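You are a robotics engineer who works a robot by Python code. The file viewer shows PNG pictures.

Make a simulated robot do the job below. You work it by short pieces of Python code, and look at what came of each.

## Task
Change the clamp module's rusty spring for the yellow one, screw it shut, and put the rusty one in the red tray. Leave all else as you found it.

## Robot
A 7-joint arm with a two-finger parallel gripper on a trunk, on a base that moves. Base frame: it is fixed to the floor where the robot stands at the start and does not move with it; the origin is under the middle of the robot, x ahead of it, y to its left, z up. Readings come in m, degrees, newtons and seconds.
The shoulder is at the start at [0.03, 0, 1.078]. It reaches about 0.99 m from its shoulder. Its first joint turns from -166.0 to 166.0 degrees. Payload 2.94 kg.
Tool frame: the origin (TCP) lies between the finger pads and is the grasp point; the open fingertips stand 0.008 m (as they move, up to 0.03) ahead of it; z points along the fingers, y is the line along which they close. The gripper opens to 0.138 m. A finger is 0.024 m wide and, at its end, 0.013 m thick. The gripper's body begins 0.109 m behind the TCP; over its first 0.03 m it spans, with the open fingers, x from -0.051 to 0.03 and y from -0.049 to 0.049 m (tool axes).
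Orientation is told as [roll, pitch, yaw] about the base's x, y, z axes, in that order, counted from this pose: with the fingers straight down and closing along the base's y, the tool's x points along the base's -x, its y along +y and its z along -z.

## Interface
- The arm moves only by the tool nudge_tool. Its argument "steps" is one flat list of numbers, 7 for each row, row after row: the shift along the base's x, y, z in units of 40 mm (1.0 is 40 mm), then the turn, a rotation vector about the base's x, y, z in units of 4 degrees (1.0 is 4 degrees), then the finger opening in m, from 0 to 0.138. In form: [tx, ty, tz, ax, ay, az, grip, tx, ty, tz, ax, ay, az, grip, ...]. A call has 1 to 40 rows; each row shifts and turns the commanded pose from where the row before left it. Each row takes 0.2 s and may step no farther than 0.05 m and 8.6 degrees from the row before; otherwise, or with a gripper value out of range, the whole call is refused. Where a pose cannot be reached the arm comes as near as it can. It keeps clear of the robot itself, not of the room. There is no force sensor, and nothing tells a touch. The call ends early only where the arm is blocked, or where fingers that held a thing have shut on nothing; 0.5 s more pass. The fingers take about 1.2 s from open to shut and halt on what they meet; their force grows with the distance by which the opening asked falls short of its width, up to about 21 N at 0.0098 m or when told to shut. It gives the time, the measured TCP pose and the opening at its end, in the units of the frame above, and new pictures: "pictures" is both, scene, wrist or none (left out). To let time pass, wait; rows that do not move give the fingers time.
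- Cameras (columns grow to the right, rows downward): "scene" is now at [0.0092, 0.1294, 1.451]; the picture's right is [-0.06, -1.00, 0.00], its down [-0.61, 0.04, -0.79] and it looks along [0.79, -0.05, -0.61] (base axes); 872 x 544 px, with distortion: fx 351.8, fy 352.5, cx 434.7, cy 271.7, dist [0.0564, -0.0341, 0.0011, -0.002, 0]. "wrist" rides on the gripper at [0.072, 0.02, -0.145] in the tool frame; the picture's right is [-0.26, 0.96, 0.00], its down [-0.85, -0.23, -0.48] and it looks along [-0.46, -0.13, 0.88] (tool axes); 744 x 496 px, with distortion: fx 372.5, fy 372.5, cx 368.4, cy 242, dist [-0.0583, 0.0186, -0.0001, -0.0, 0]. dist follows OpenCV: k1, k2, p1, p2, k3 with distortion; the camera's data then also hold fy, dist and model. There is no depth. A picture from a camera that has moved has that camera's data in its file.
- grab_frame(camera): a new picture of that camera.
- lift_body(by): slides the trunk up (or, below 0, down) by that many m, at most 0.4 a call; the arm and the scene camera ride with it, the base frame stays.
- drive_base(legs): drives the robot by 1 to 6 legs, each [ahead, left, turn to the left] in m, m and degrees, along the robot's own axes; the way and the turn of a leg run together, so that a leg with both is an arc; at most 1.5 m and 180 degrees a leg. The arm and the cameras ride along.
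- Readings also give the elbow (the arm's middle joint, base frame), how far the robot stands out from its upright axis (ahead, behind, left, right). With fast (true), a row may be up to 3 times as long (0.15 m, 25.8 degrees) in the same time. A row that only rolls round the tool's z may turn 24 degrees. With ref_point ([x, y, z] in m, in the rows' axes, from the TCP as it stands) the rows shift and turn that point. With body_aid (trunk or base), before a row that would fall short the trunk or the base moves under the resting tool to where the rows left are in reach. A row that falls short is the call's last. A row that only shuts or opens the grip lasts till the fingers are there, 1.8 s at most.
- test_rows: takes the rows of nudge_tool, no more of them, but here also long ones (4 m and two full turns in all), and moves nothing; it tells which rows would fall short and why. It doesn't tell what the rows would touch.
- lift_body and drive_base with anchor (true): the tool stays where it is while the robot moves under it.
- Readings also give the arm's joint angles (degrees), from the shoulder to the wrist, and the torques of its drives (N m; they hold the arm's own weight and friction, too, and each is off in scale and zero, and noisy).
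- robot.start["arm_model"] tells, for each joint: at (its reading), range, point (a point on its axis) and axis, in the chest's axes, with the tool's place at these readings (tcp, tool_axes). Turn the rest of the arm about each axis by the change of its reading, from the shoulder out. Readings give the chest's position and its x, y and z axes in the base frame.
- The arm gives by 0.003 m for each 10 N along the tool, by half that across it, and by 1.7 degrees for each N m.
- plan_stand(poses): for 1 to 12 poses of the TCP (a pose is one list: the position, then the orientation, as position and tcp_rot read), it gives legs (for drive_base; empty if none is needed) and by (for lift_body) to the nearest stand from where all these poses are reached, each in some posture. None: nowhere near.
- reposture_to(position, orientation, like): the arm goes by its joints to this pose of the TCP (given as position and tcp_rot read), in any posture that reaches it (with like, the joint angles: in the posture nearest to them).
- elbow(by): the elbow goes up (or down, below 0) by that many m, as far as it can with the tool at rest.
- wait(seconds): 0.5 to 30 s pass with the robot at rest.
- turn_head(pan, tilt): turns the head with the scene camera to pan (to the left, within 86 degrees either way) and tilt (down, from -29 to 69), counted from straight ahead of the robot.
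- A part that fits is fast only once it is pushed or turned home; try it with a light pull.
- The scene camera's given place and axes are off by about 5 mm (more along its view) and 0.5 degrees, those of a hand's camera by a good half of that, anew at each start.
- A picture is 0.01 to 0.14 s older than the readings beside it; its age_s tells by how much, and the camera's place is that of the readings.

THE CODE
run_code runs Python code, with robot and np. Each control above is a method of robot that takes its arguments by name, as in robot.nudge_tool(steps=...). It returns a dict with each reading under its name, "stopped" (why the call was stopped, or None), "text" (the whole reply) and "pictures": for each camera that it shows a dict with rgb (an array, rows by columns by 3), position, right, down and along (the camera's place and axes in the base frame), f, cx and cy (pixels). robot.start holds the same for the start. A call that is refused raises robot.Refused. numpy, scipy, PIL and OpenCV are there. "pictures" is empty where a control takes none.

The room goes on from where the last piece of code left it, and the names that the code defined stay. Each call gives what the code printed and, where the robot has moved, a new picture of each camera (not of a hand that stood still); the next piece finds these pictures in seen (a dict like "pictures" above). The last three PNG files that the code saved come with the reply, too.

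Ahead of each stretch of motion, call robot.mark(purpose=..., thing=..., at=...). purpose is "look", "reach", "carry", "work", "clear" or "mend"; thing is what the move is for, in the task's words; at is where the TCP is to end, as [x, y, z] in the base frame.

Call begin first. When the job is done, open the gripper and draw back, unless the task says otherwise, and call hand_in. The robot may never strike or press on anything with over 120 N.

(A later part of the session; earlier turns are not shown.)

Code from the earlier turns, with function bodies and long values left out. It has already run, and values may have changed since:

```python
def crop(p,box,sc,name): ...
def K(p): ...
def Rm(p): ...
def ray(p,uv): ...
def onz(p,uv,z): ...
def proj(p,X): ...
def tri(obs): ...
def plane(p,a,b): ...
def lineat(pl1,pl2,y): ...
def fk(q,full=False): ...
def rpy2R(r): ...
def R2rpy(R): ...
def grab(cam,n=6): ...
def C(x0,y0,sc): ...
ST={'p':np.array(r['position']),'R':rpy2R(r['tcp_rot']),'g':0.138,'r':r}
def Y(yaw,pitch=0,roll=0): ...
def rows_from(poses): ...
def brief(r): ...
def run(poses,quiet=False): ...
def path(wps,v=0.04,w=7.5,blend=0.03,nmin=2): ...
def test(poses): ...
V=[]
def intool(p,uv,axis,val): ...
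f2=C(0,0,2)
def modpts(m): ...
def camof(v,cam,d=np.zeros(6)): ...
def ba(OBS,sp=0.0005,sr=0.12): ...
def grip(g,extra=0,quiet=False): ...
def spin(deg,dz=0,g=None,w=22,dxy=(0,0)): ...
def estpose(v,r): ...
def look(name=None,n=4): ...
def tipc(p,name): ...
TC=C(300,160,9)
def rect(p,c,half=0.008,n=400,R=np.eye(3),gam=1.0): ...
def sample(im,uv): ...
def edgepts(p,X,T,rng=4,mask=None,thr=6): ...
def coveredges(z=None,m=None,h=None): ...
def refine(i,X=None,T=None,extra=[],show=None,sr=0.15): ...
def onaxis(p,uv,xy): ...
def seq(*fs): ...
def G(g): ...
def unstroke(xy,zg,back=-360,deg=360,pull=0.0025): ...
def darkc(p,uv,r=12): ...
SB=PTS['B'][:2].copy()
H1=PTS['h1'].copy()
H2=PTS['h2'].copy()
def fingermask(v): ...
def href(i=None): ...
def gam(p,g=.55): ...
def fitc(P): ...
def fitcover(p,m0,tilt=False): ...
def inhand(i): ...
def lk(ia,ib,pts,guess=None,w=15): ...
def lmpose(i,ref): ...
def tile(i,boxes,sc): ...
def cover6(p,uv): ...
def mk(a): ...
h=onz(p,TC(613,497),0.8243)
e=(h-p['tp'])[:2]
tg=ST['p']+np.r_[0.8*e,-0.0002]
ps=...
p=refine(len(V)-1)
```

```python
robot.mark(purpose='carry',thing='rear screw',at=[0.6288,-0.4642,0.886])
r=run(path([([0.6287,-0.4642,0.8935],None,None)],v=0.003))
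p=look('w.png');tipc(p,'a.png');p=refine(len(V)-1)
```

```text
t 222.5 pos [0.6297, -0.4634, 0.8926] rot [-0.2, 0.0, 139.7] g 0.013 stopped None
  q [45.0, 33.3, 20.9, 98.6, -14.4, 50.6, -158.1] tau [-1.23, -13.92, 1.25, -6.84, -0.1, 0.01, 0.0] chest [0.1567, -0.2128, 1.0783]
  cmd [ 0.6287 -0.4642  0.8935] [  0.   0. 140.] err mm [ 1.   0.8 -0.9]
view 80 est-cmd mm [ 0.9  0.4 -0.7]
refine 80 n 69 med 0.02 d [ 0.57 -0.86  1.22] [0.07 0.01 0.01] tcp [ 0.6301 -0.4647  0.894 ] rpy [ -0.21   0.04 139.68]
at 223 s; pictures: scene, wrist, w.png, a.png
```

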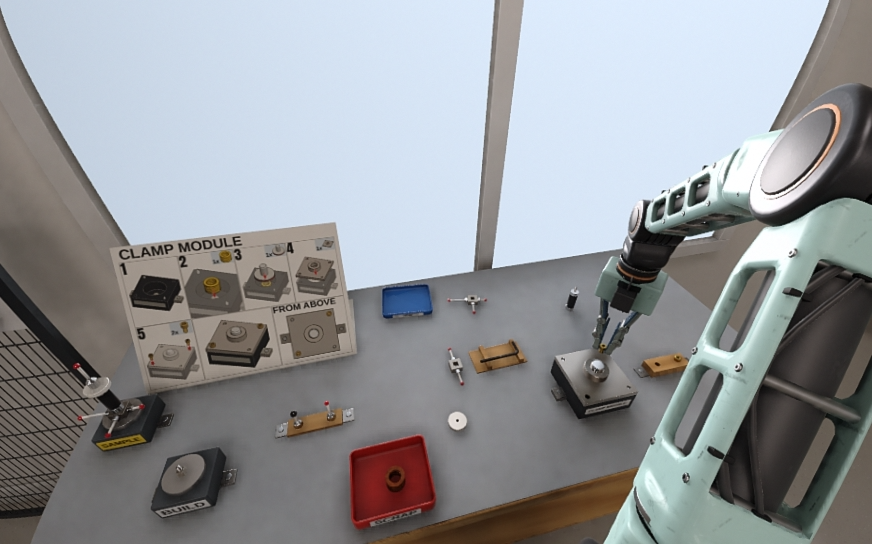

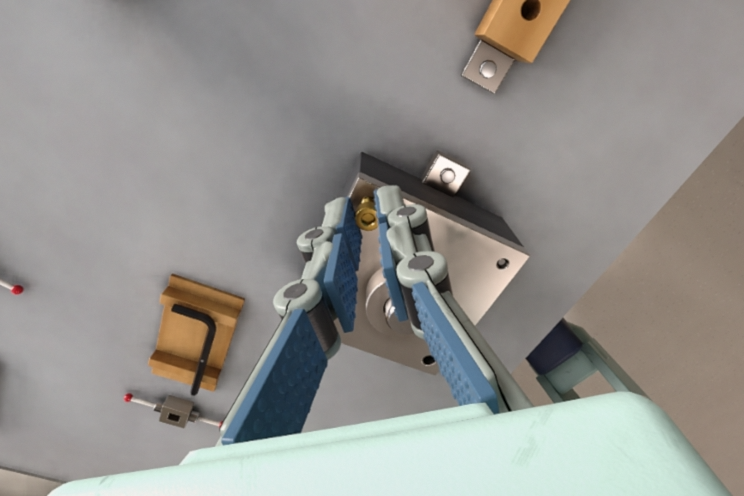

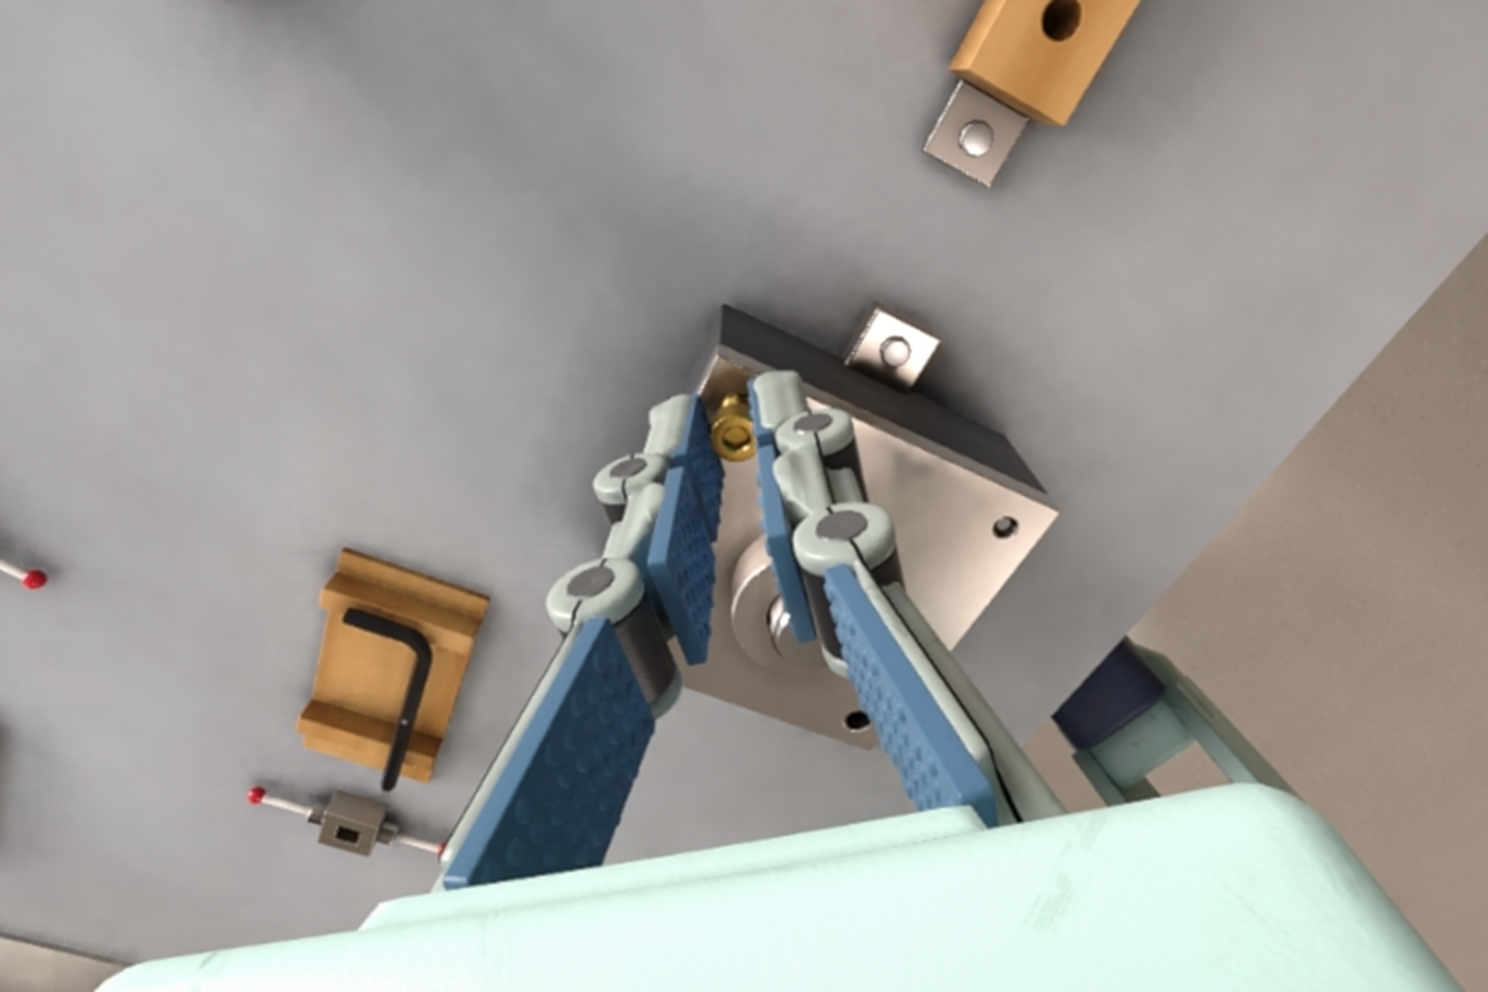

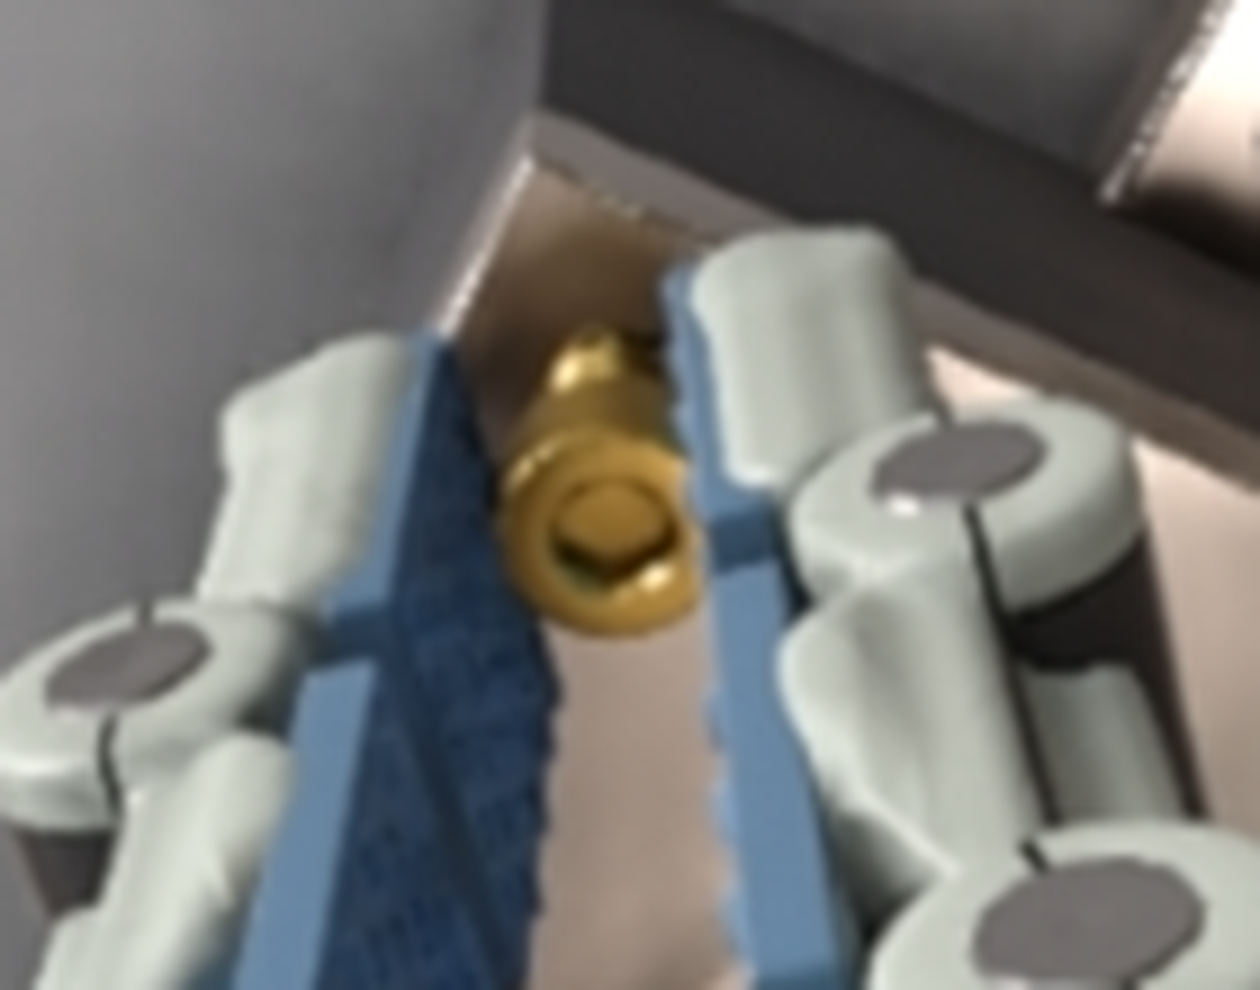

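```python
r=run(path([([0.6285,-0.4644,0.8865],None,None)],v=0.002))
p=look();tipc(p,'a.png');p=refine(len(V)-1)
test(spin(-360,dz=-0.00125,w=18))
```

```text
t 223.8 pos [0.6278, -0.4639, 0.8875] rot [-0.3, 0.0, 139.8] g 0.013 stopped None
  q [45.1, 33.9, 20.8, 98.8, -14.6, 50.0, -158.2] tau [0.21, -12.51, 0.74, -6.87, -0.46, -0.27, -0.08] chest [0.1564, -0.2126, 1.0784]
  cmd [ 0.6285 -0.4644  0.8865] [  0.   0. 140.] err mm [-0.7  0.5  1. ]
view 81 est-cmd mm [-0.4  0.3  1.6]
refine 81 n 69 med 0.13 d [ 1.17 -0.91  0.37] [ 0.13 -0.02  0.06] tcp [ 0.6293 -0.465   0.8884] rpy [ -0.29  -0.08 139.78]
every row is in reach
at 224 s; pictures: scene, wrist, a.png
```

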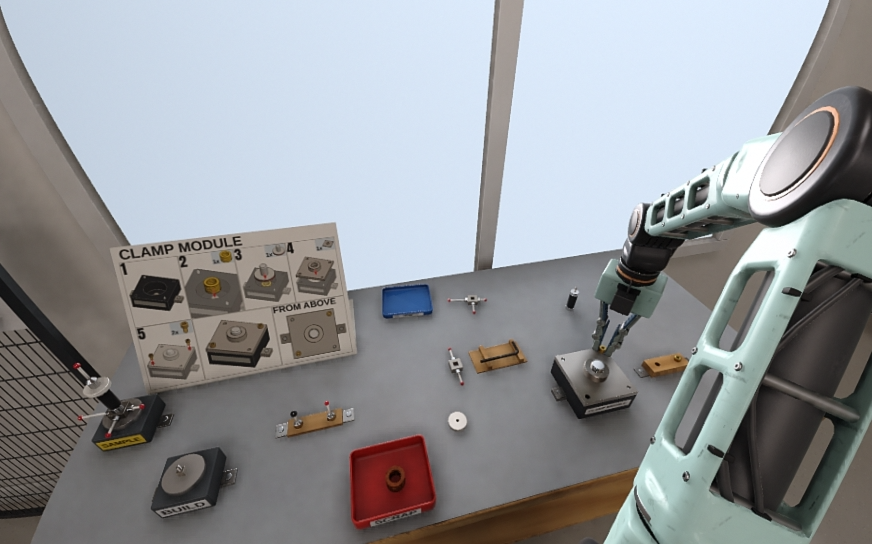

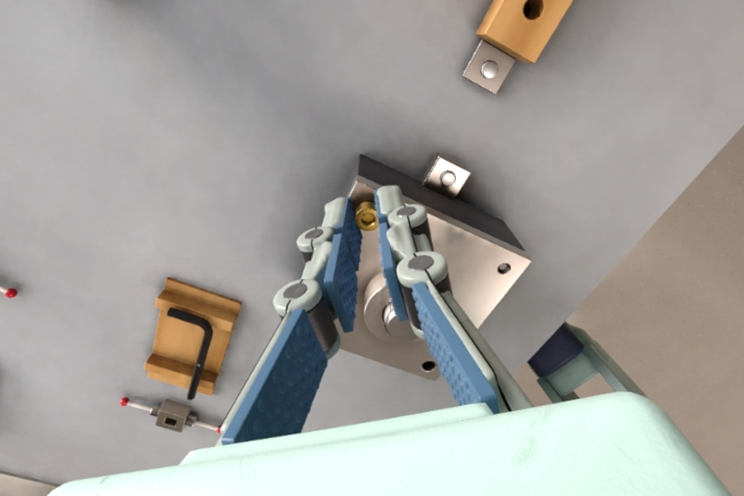

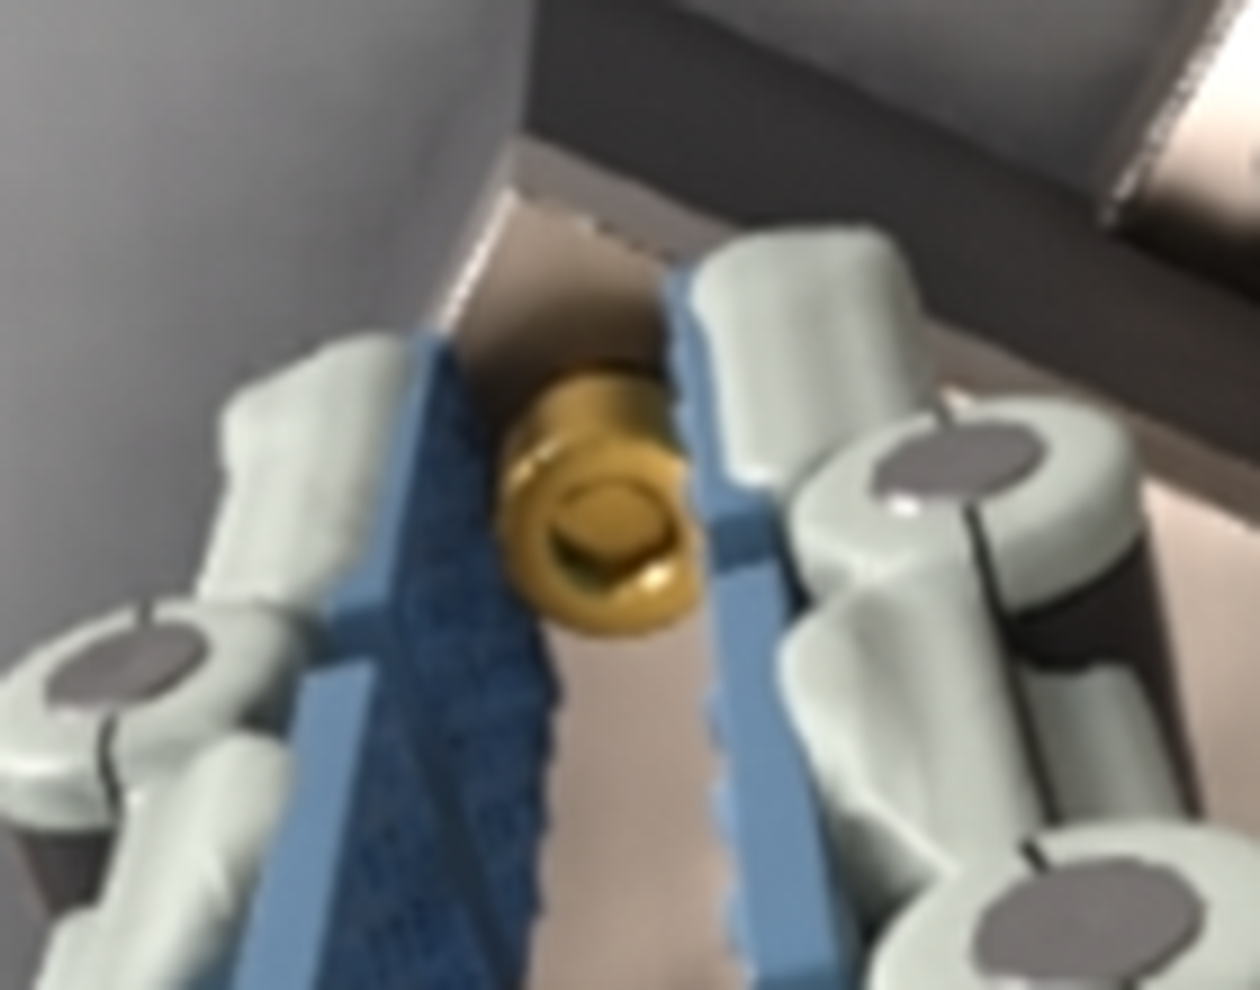

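```python
robot.mark(purpose='work',thing='rear screw',at=[0.6288,-0.4642,0.882])
r=run(spin(-360,dz=-0.00125,w=18,dxy=(0.0002,0.0001)))
p=look();tipc(p,'a.png');p=refine(len(V)-1)
print(onaxis(p,TC(612,535),SB))
```

```text
t 228.4 pos [0.6291, -0.4644, 0.8878] rot [-0.5, -0.1, 140.0] g 0.0118 stopped None
  q [-11.8, 49.0, -60.5, 98.9, 48.4, 62.3, 154.6] tau [-1.03, -10.7, -4.95, -4.79, 0.16, -0.3, -0.02] chest [0.1582, -0.2131, 1.0785]
  cmd [ 0.6287 -0.4643  0.8852] [  0.   0. 140.] err mm [ 0.4 -0.1  2.6]
view 82 est-cmd mm [ 0.2 -0.2  1.9]
refine 82 n 68 med 0.12 d [ 0.12 -0.69 -0.01] [ 0.15 -0.03  0.03] tcp [ 0.629  -0.4652  0.8872] rpy [ -0.58  -0.07 139.98]
(np.float64(0.86153), array([-0.2 , -0.13]))
at 228 s; pictures: scene, wrist, a.png
```

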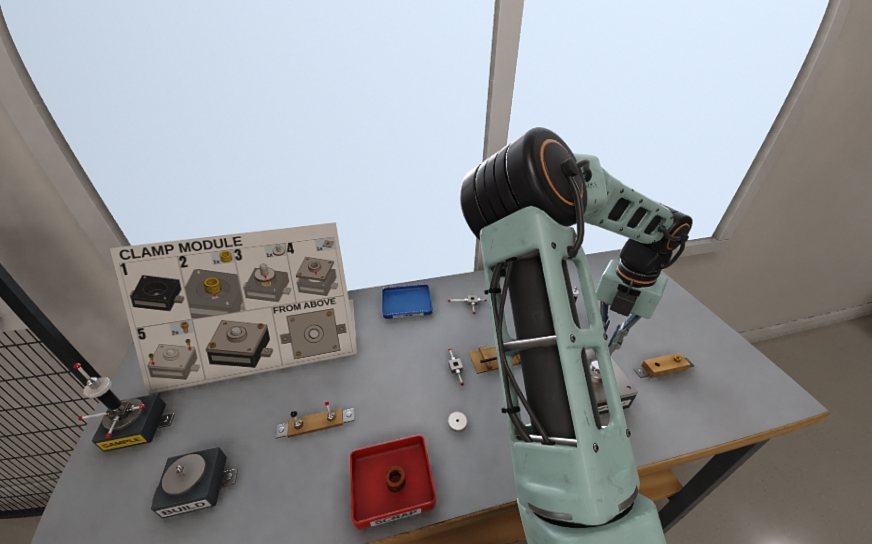

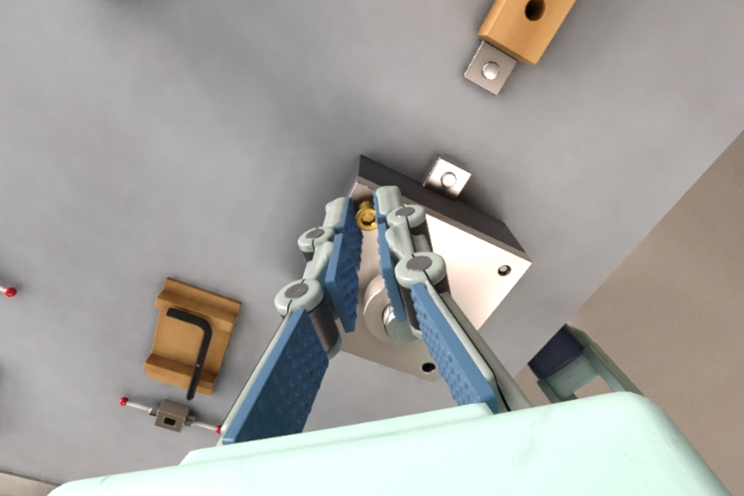

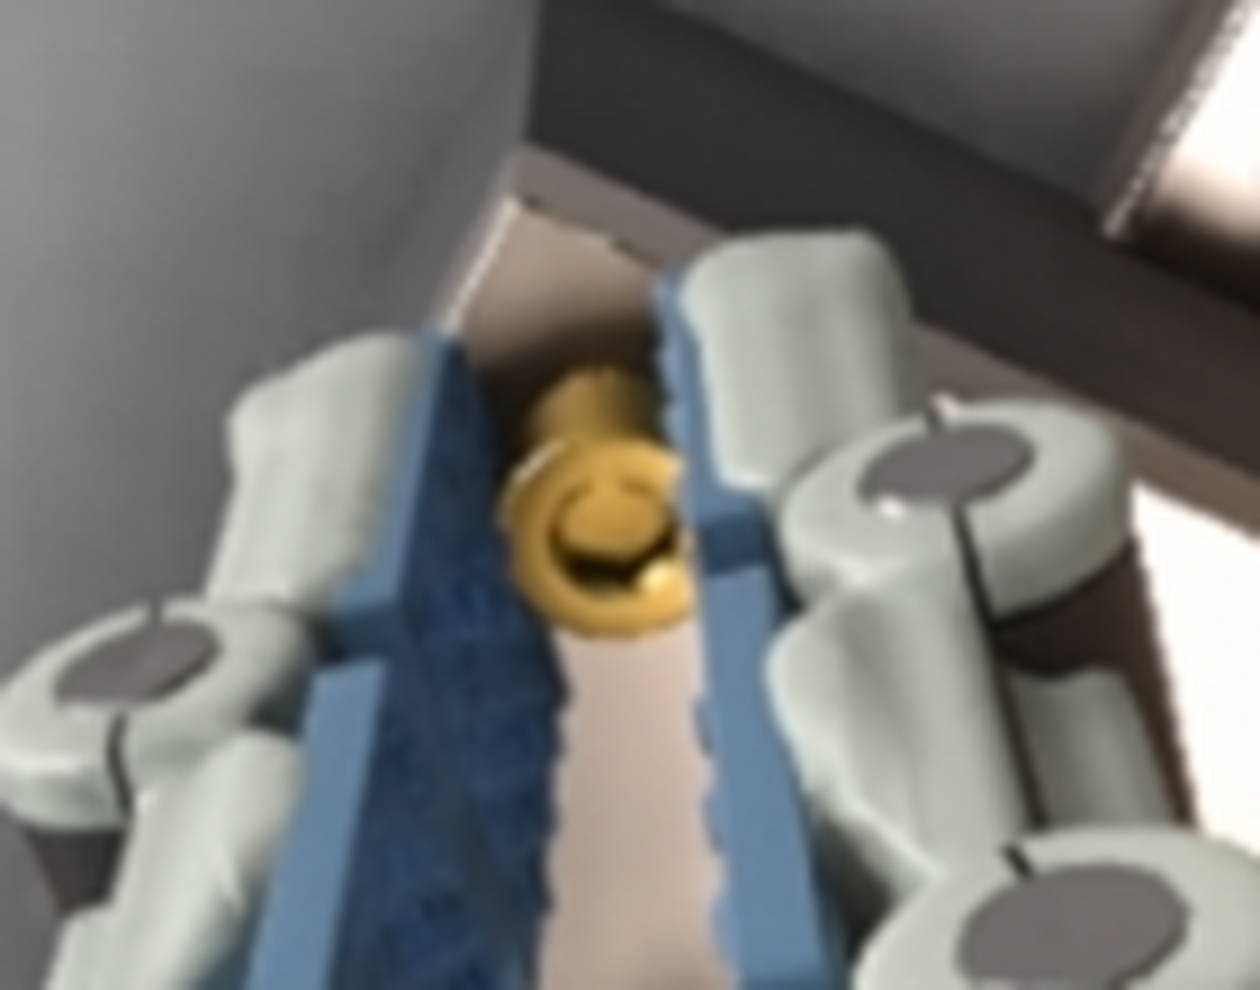

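```python
def instroke(xy,zg,back=360,deg=-360,pull=0):
    d=np.array(xy)-ST['p'][:2]
    r0=run(seq(G(0.022),lambda:spin(back,dz=zg-ST['p'][2],w=23.5,dxy=d),G(0.0)))
    assert 0.011<r0['grip_width']<0.015
    p0=look();tipc(p0,'b.png');p0=refine(len(V)-1)
    fs=[lambda:spin(deg,dz=0.00125*deg/360,w=18)]
    if pull: fs.append(lambda:path([(ST['p']+[0,0,pull],None,None)],v=0.003))
    r1=run(seq(*fs))
    p=look();tipc(p,'a.png');p=refine(len(V)-1)
    print('rise mm',(p['tp'][2]-p0['tp'][2])*1e3)
    return p0,p
p0,p=instroke(SB[:2],0.8855)
```

```text
t 233.3 pos [0.6288, -0.4644, 0.8841] rot [0.1, -0.2, 139.9] g 0.0134 stopped None
  q [44.7, 34.3, 20.5, 98.9, -15.0, 49.7, -157.8] tau [-1.2, -13.83, 1.78, -7.17, 0.15, -0.01, 0.01] chest [0.1586, -0.2135, 1.0781]
  cmd [ 0.6288 -0.4642  0.8855] [  0.   0. 140.] err mm [ 0.  -0.2 -1.4]
view 83 est-cmd mm [ 0.2  0.2 -1.7]
refine 83 n 68 med 0.1 d [ 0.3  -0.7   0.58] [0.04 0.   0.03] tcp [ 0.6293 -0.4647  0.8844] rpy [  0.07  -0.19 139.93]
t 237.9 pos [0.6282, -0.4641, 0.882] rot [-0.4, 0.1, 139.9] g 0.0134 stopped None
  q [-12.0, 49.3, -60.6, 99.3, 48.9, 61.8, 154.3] tau [-1.08, -12.86, -5.86, -5.66, 0.06, -0.2, 0.02] chest [0.1586, -0.2136, 1.0784]
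  cmd [ 0.6288 -0.4642  0.8842] [  0.   0. 140.] err mm [-0.6  0.1 -2.2]
view 84 est-cmd mm [ 0.  -0.  -2.1]
refine 84 n 68 med 0.1 d [-0.11 -0.57  0.96] [0.09 0.01 0.02] tcp [ 0.6287 -0.4648  0.8831] rpy [ -0.46   0.03 139.91]
rise mm -1.3184002176419574
at 238 s; pictures: scene, wrist, b.png, a.png
```

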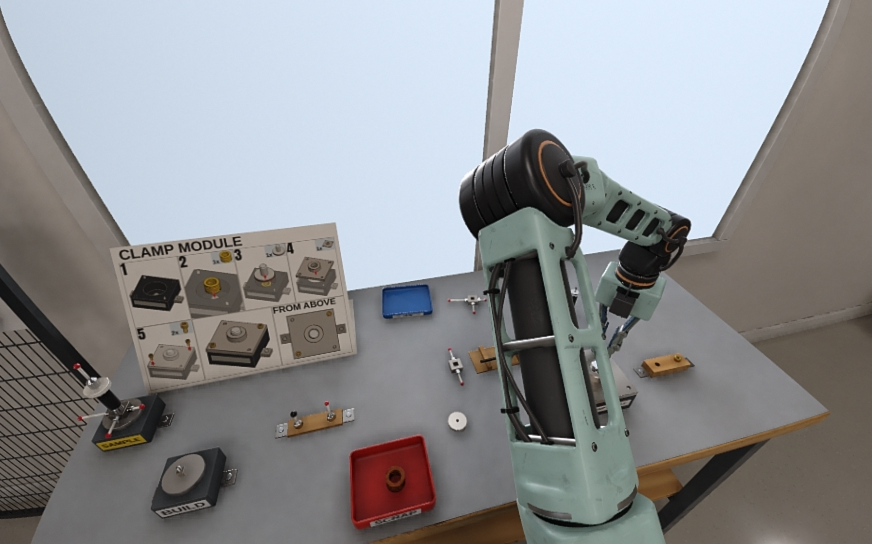

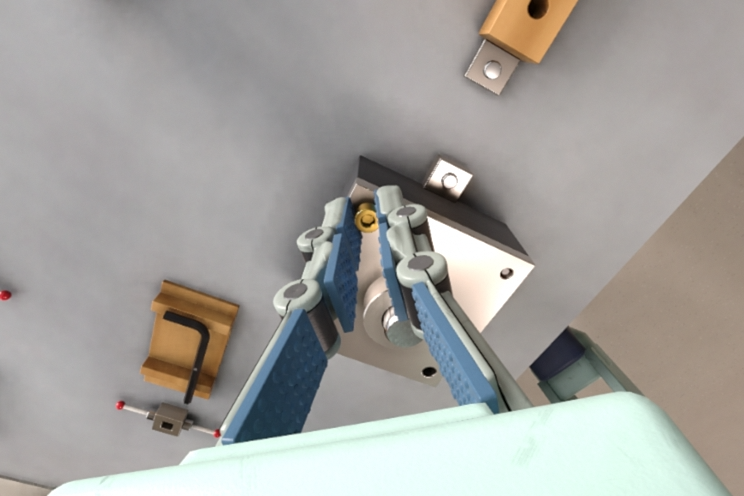

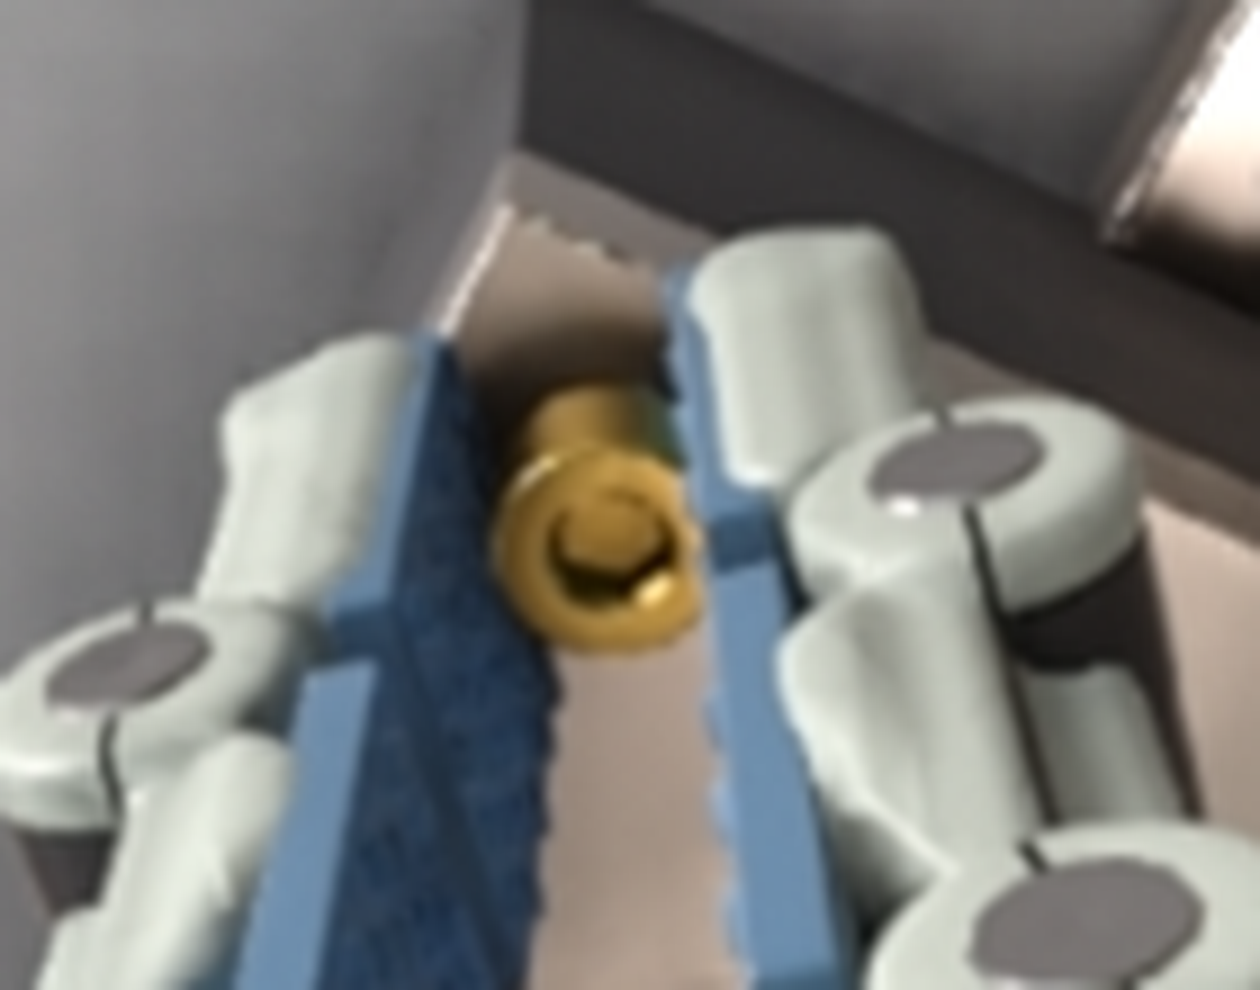

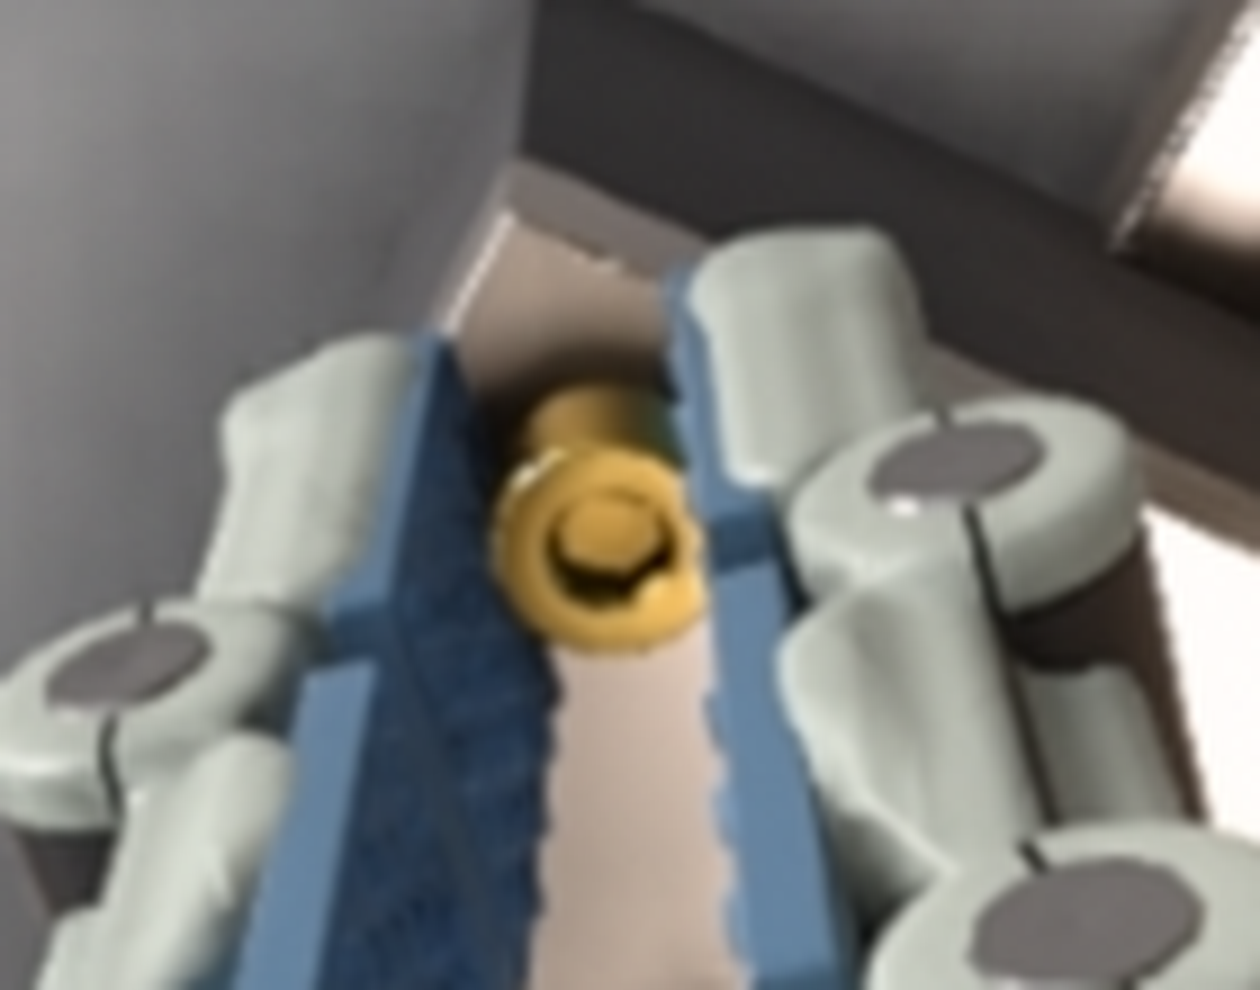

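```python
print(onaxis(p,TC(610,549),SB))
p0,p=instroke(SB[:2],0.8858)
```

```text
(np.float64(0.86025), array([-0.14, -0.09]))
t 242.9 pos [0.6282, -0.464, 0.8825] rot [-0.1, -0.1, 140.3] g 0.0134 stopped None
  q [45.0, 34.2, 20.8, 99.0, -15.0, 49.5, -158.3] tau [-0.59, -13.86, 1.16, -6.98, -0.14, 0.1, 0.0] chest [0.1593, -0.2137, 1.0764]
  cmd [ 0.6288 -0.4642  0.8858] [  0.   0. 140.] err mm [-0.6  0.2 -3.3]
view 85 est-cmd mm [-0.2  0.  -3. ]
refine 85 n 69 med 0.11 d [ 0.43 -0.46  0.89] [ 0.08 -0.    0.03] tcp [ 0.629  -0.4647  0.8837] rpy [ -0.1   -0.14 140.31]
t 247.5 pos [0.6282, -0.4641, 0.8816] rot [-0.3, -0.1, 140.0] g 0.0134 stopped None
  q [-11.8, 49.4, -60.4, 99.1, 48.8, 62.0, 154.4] tau [0.39, -12.49, -6.07, -5.35, -0.24, -0.49, 0.0] chest [0.1582, -0.2134, 1.0782]
  cmd [ 0.6288 -0.4642  0.8846] [  0.   0. 140.] err mm [-0.6  0.1 -3. ]
view 86 est-cmd mm [-0.4  0.2 -2.4]
refine 86 n 68 med 0.12 d [ 0.2  -0.81  0.17] [ 0.08 -0.03  0.05] tcp [ 0.6286 -0.4648  0.8823] rpy [ -0.4   -0.18 139.97]
rise mm -1.3291333370910596
at 248 s; pictures: scene, wrist, b.png, a.png
```

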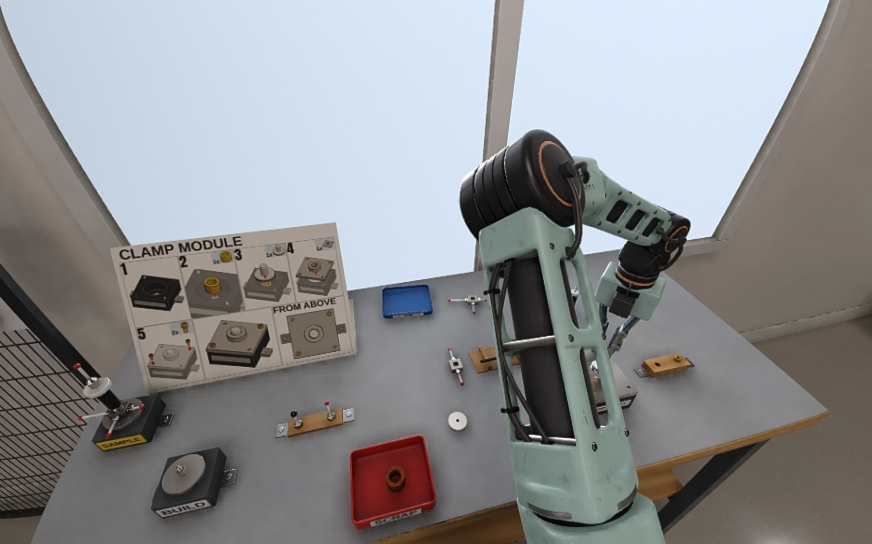

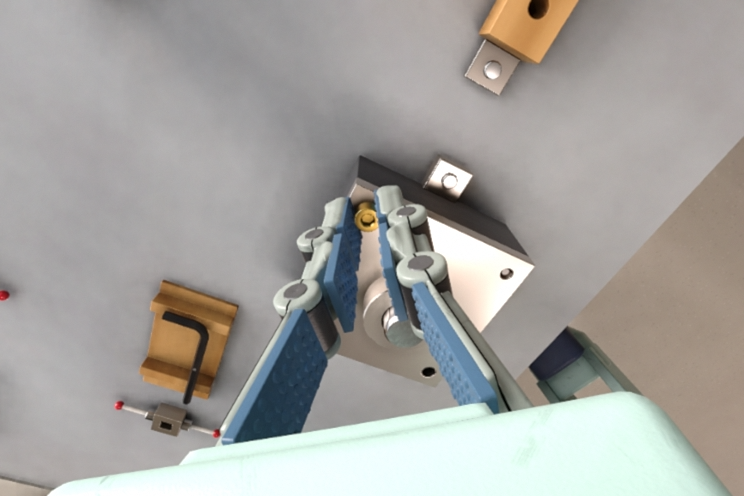

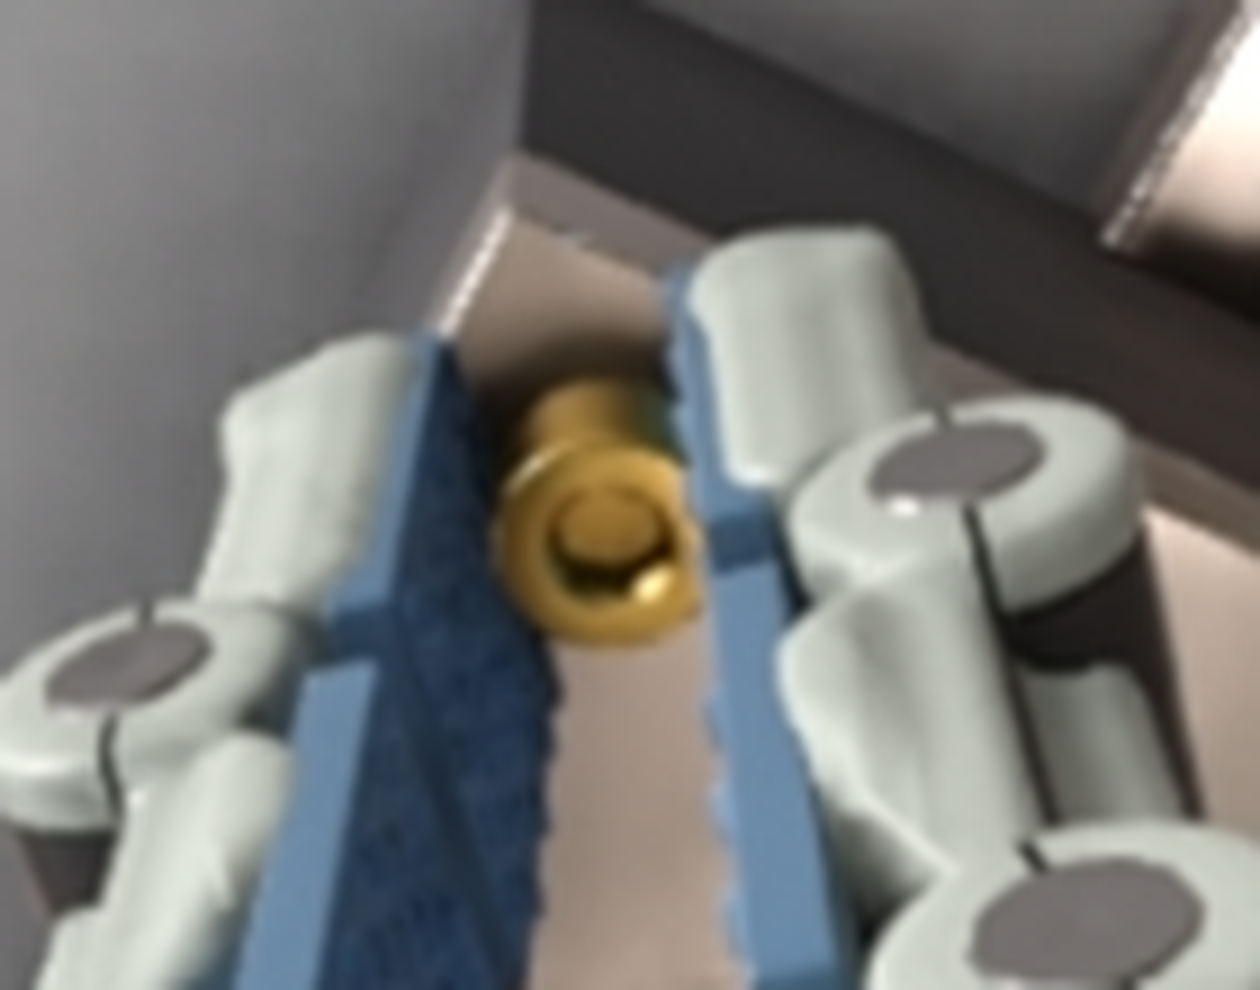

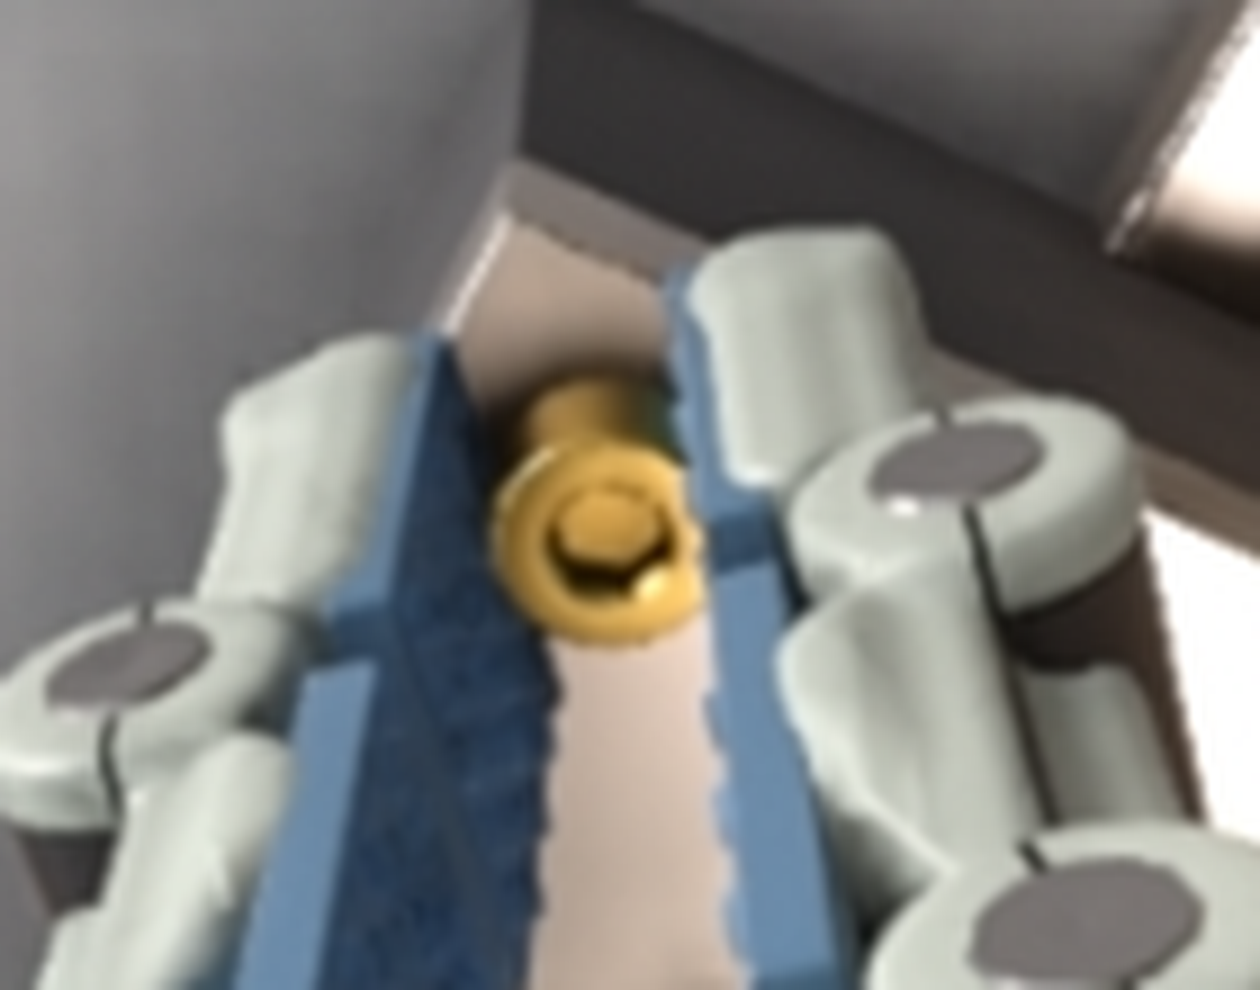

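```python
print(onaxis(p,TC(609,541),SB))
p0,p=instroke(SB[:2],0.8865)
```

```text
(np.float64(0.85879), array([-0.22, -0.14]))
t 252.7 pos [0.6283, -0.4643, 0.8824] rot [-0.1, 0.4, 140.2] g 0.0134 stopped None
  q [44.8, 34.0, 20.5, 99.5, -15.0, 48.8, -158.1] tau [-0.43, -13.76, 1.09, -5.82, -0.12, 0.44, -0.02] chest [0.1584, -0.2137, 1.0779]
  cmd [ 0.6288 -0.4642  0.8865] [  0.   0. 140.] err mm [-0.5 -0.1 -4.1]
view 87 est-cmd mm [-0.3 -0.2 -3.7]
refine 87 n 69 med 0.12 d [ 1.01 -0.81  0.91] [0.06 0.01 0.01] tcp [ 0.6295 -0.4652  0.8837] rpy [ -0.18   0.38 140.15]
t 257.3 pos [0.6292, -0.4642, 0.8829] rot [-0.2, 0.3, 139.9] g 0.0134 stopped None
  q [-12.4, 49.8, -61.2, 99.3, 49.5, 62.0, 154.0] tau [-0.96, -11.76, -5.7, -5.39, -0.2, -0.14, -0.02] chest [0.1572, -0.2129, 1.0781]
  cmd [ 0.6288 -0.4642  0.8852] [  0.   0. 140.] err mm [ 0.4  0.  -2.3]
view 88 est-cmd mm [ 0.5 -0.1 -2.7]
refine 88 n 68 med 0.1 d [ 0.23 -0.87  0.27] [ 0.04 -0.02  0.12] tcp [ 0.6295 -0.4651  0.8828] rpy [ -0.2    0.29 139.98]
rise mm -0.8629878348312969
at 257 s; pictures: scene, wrist, b.png, a.png
```

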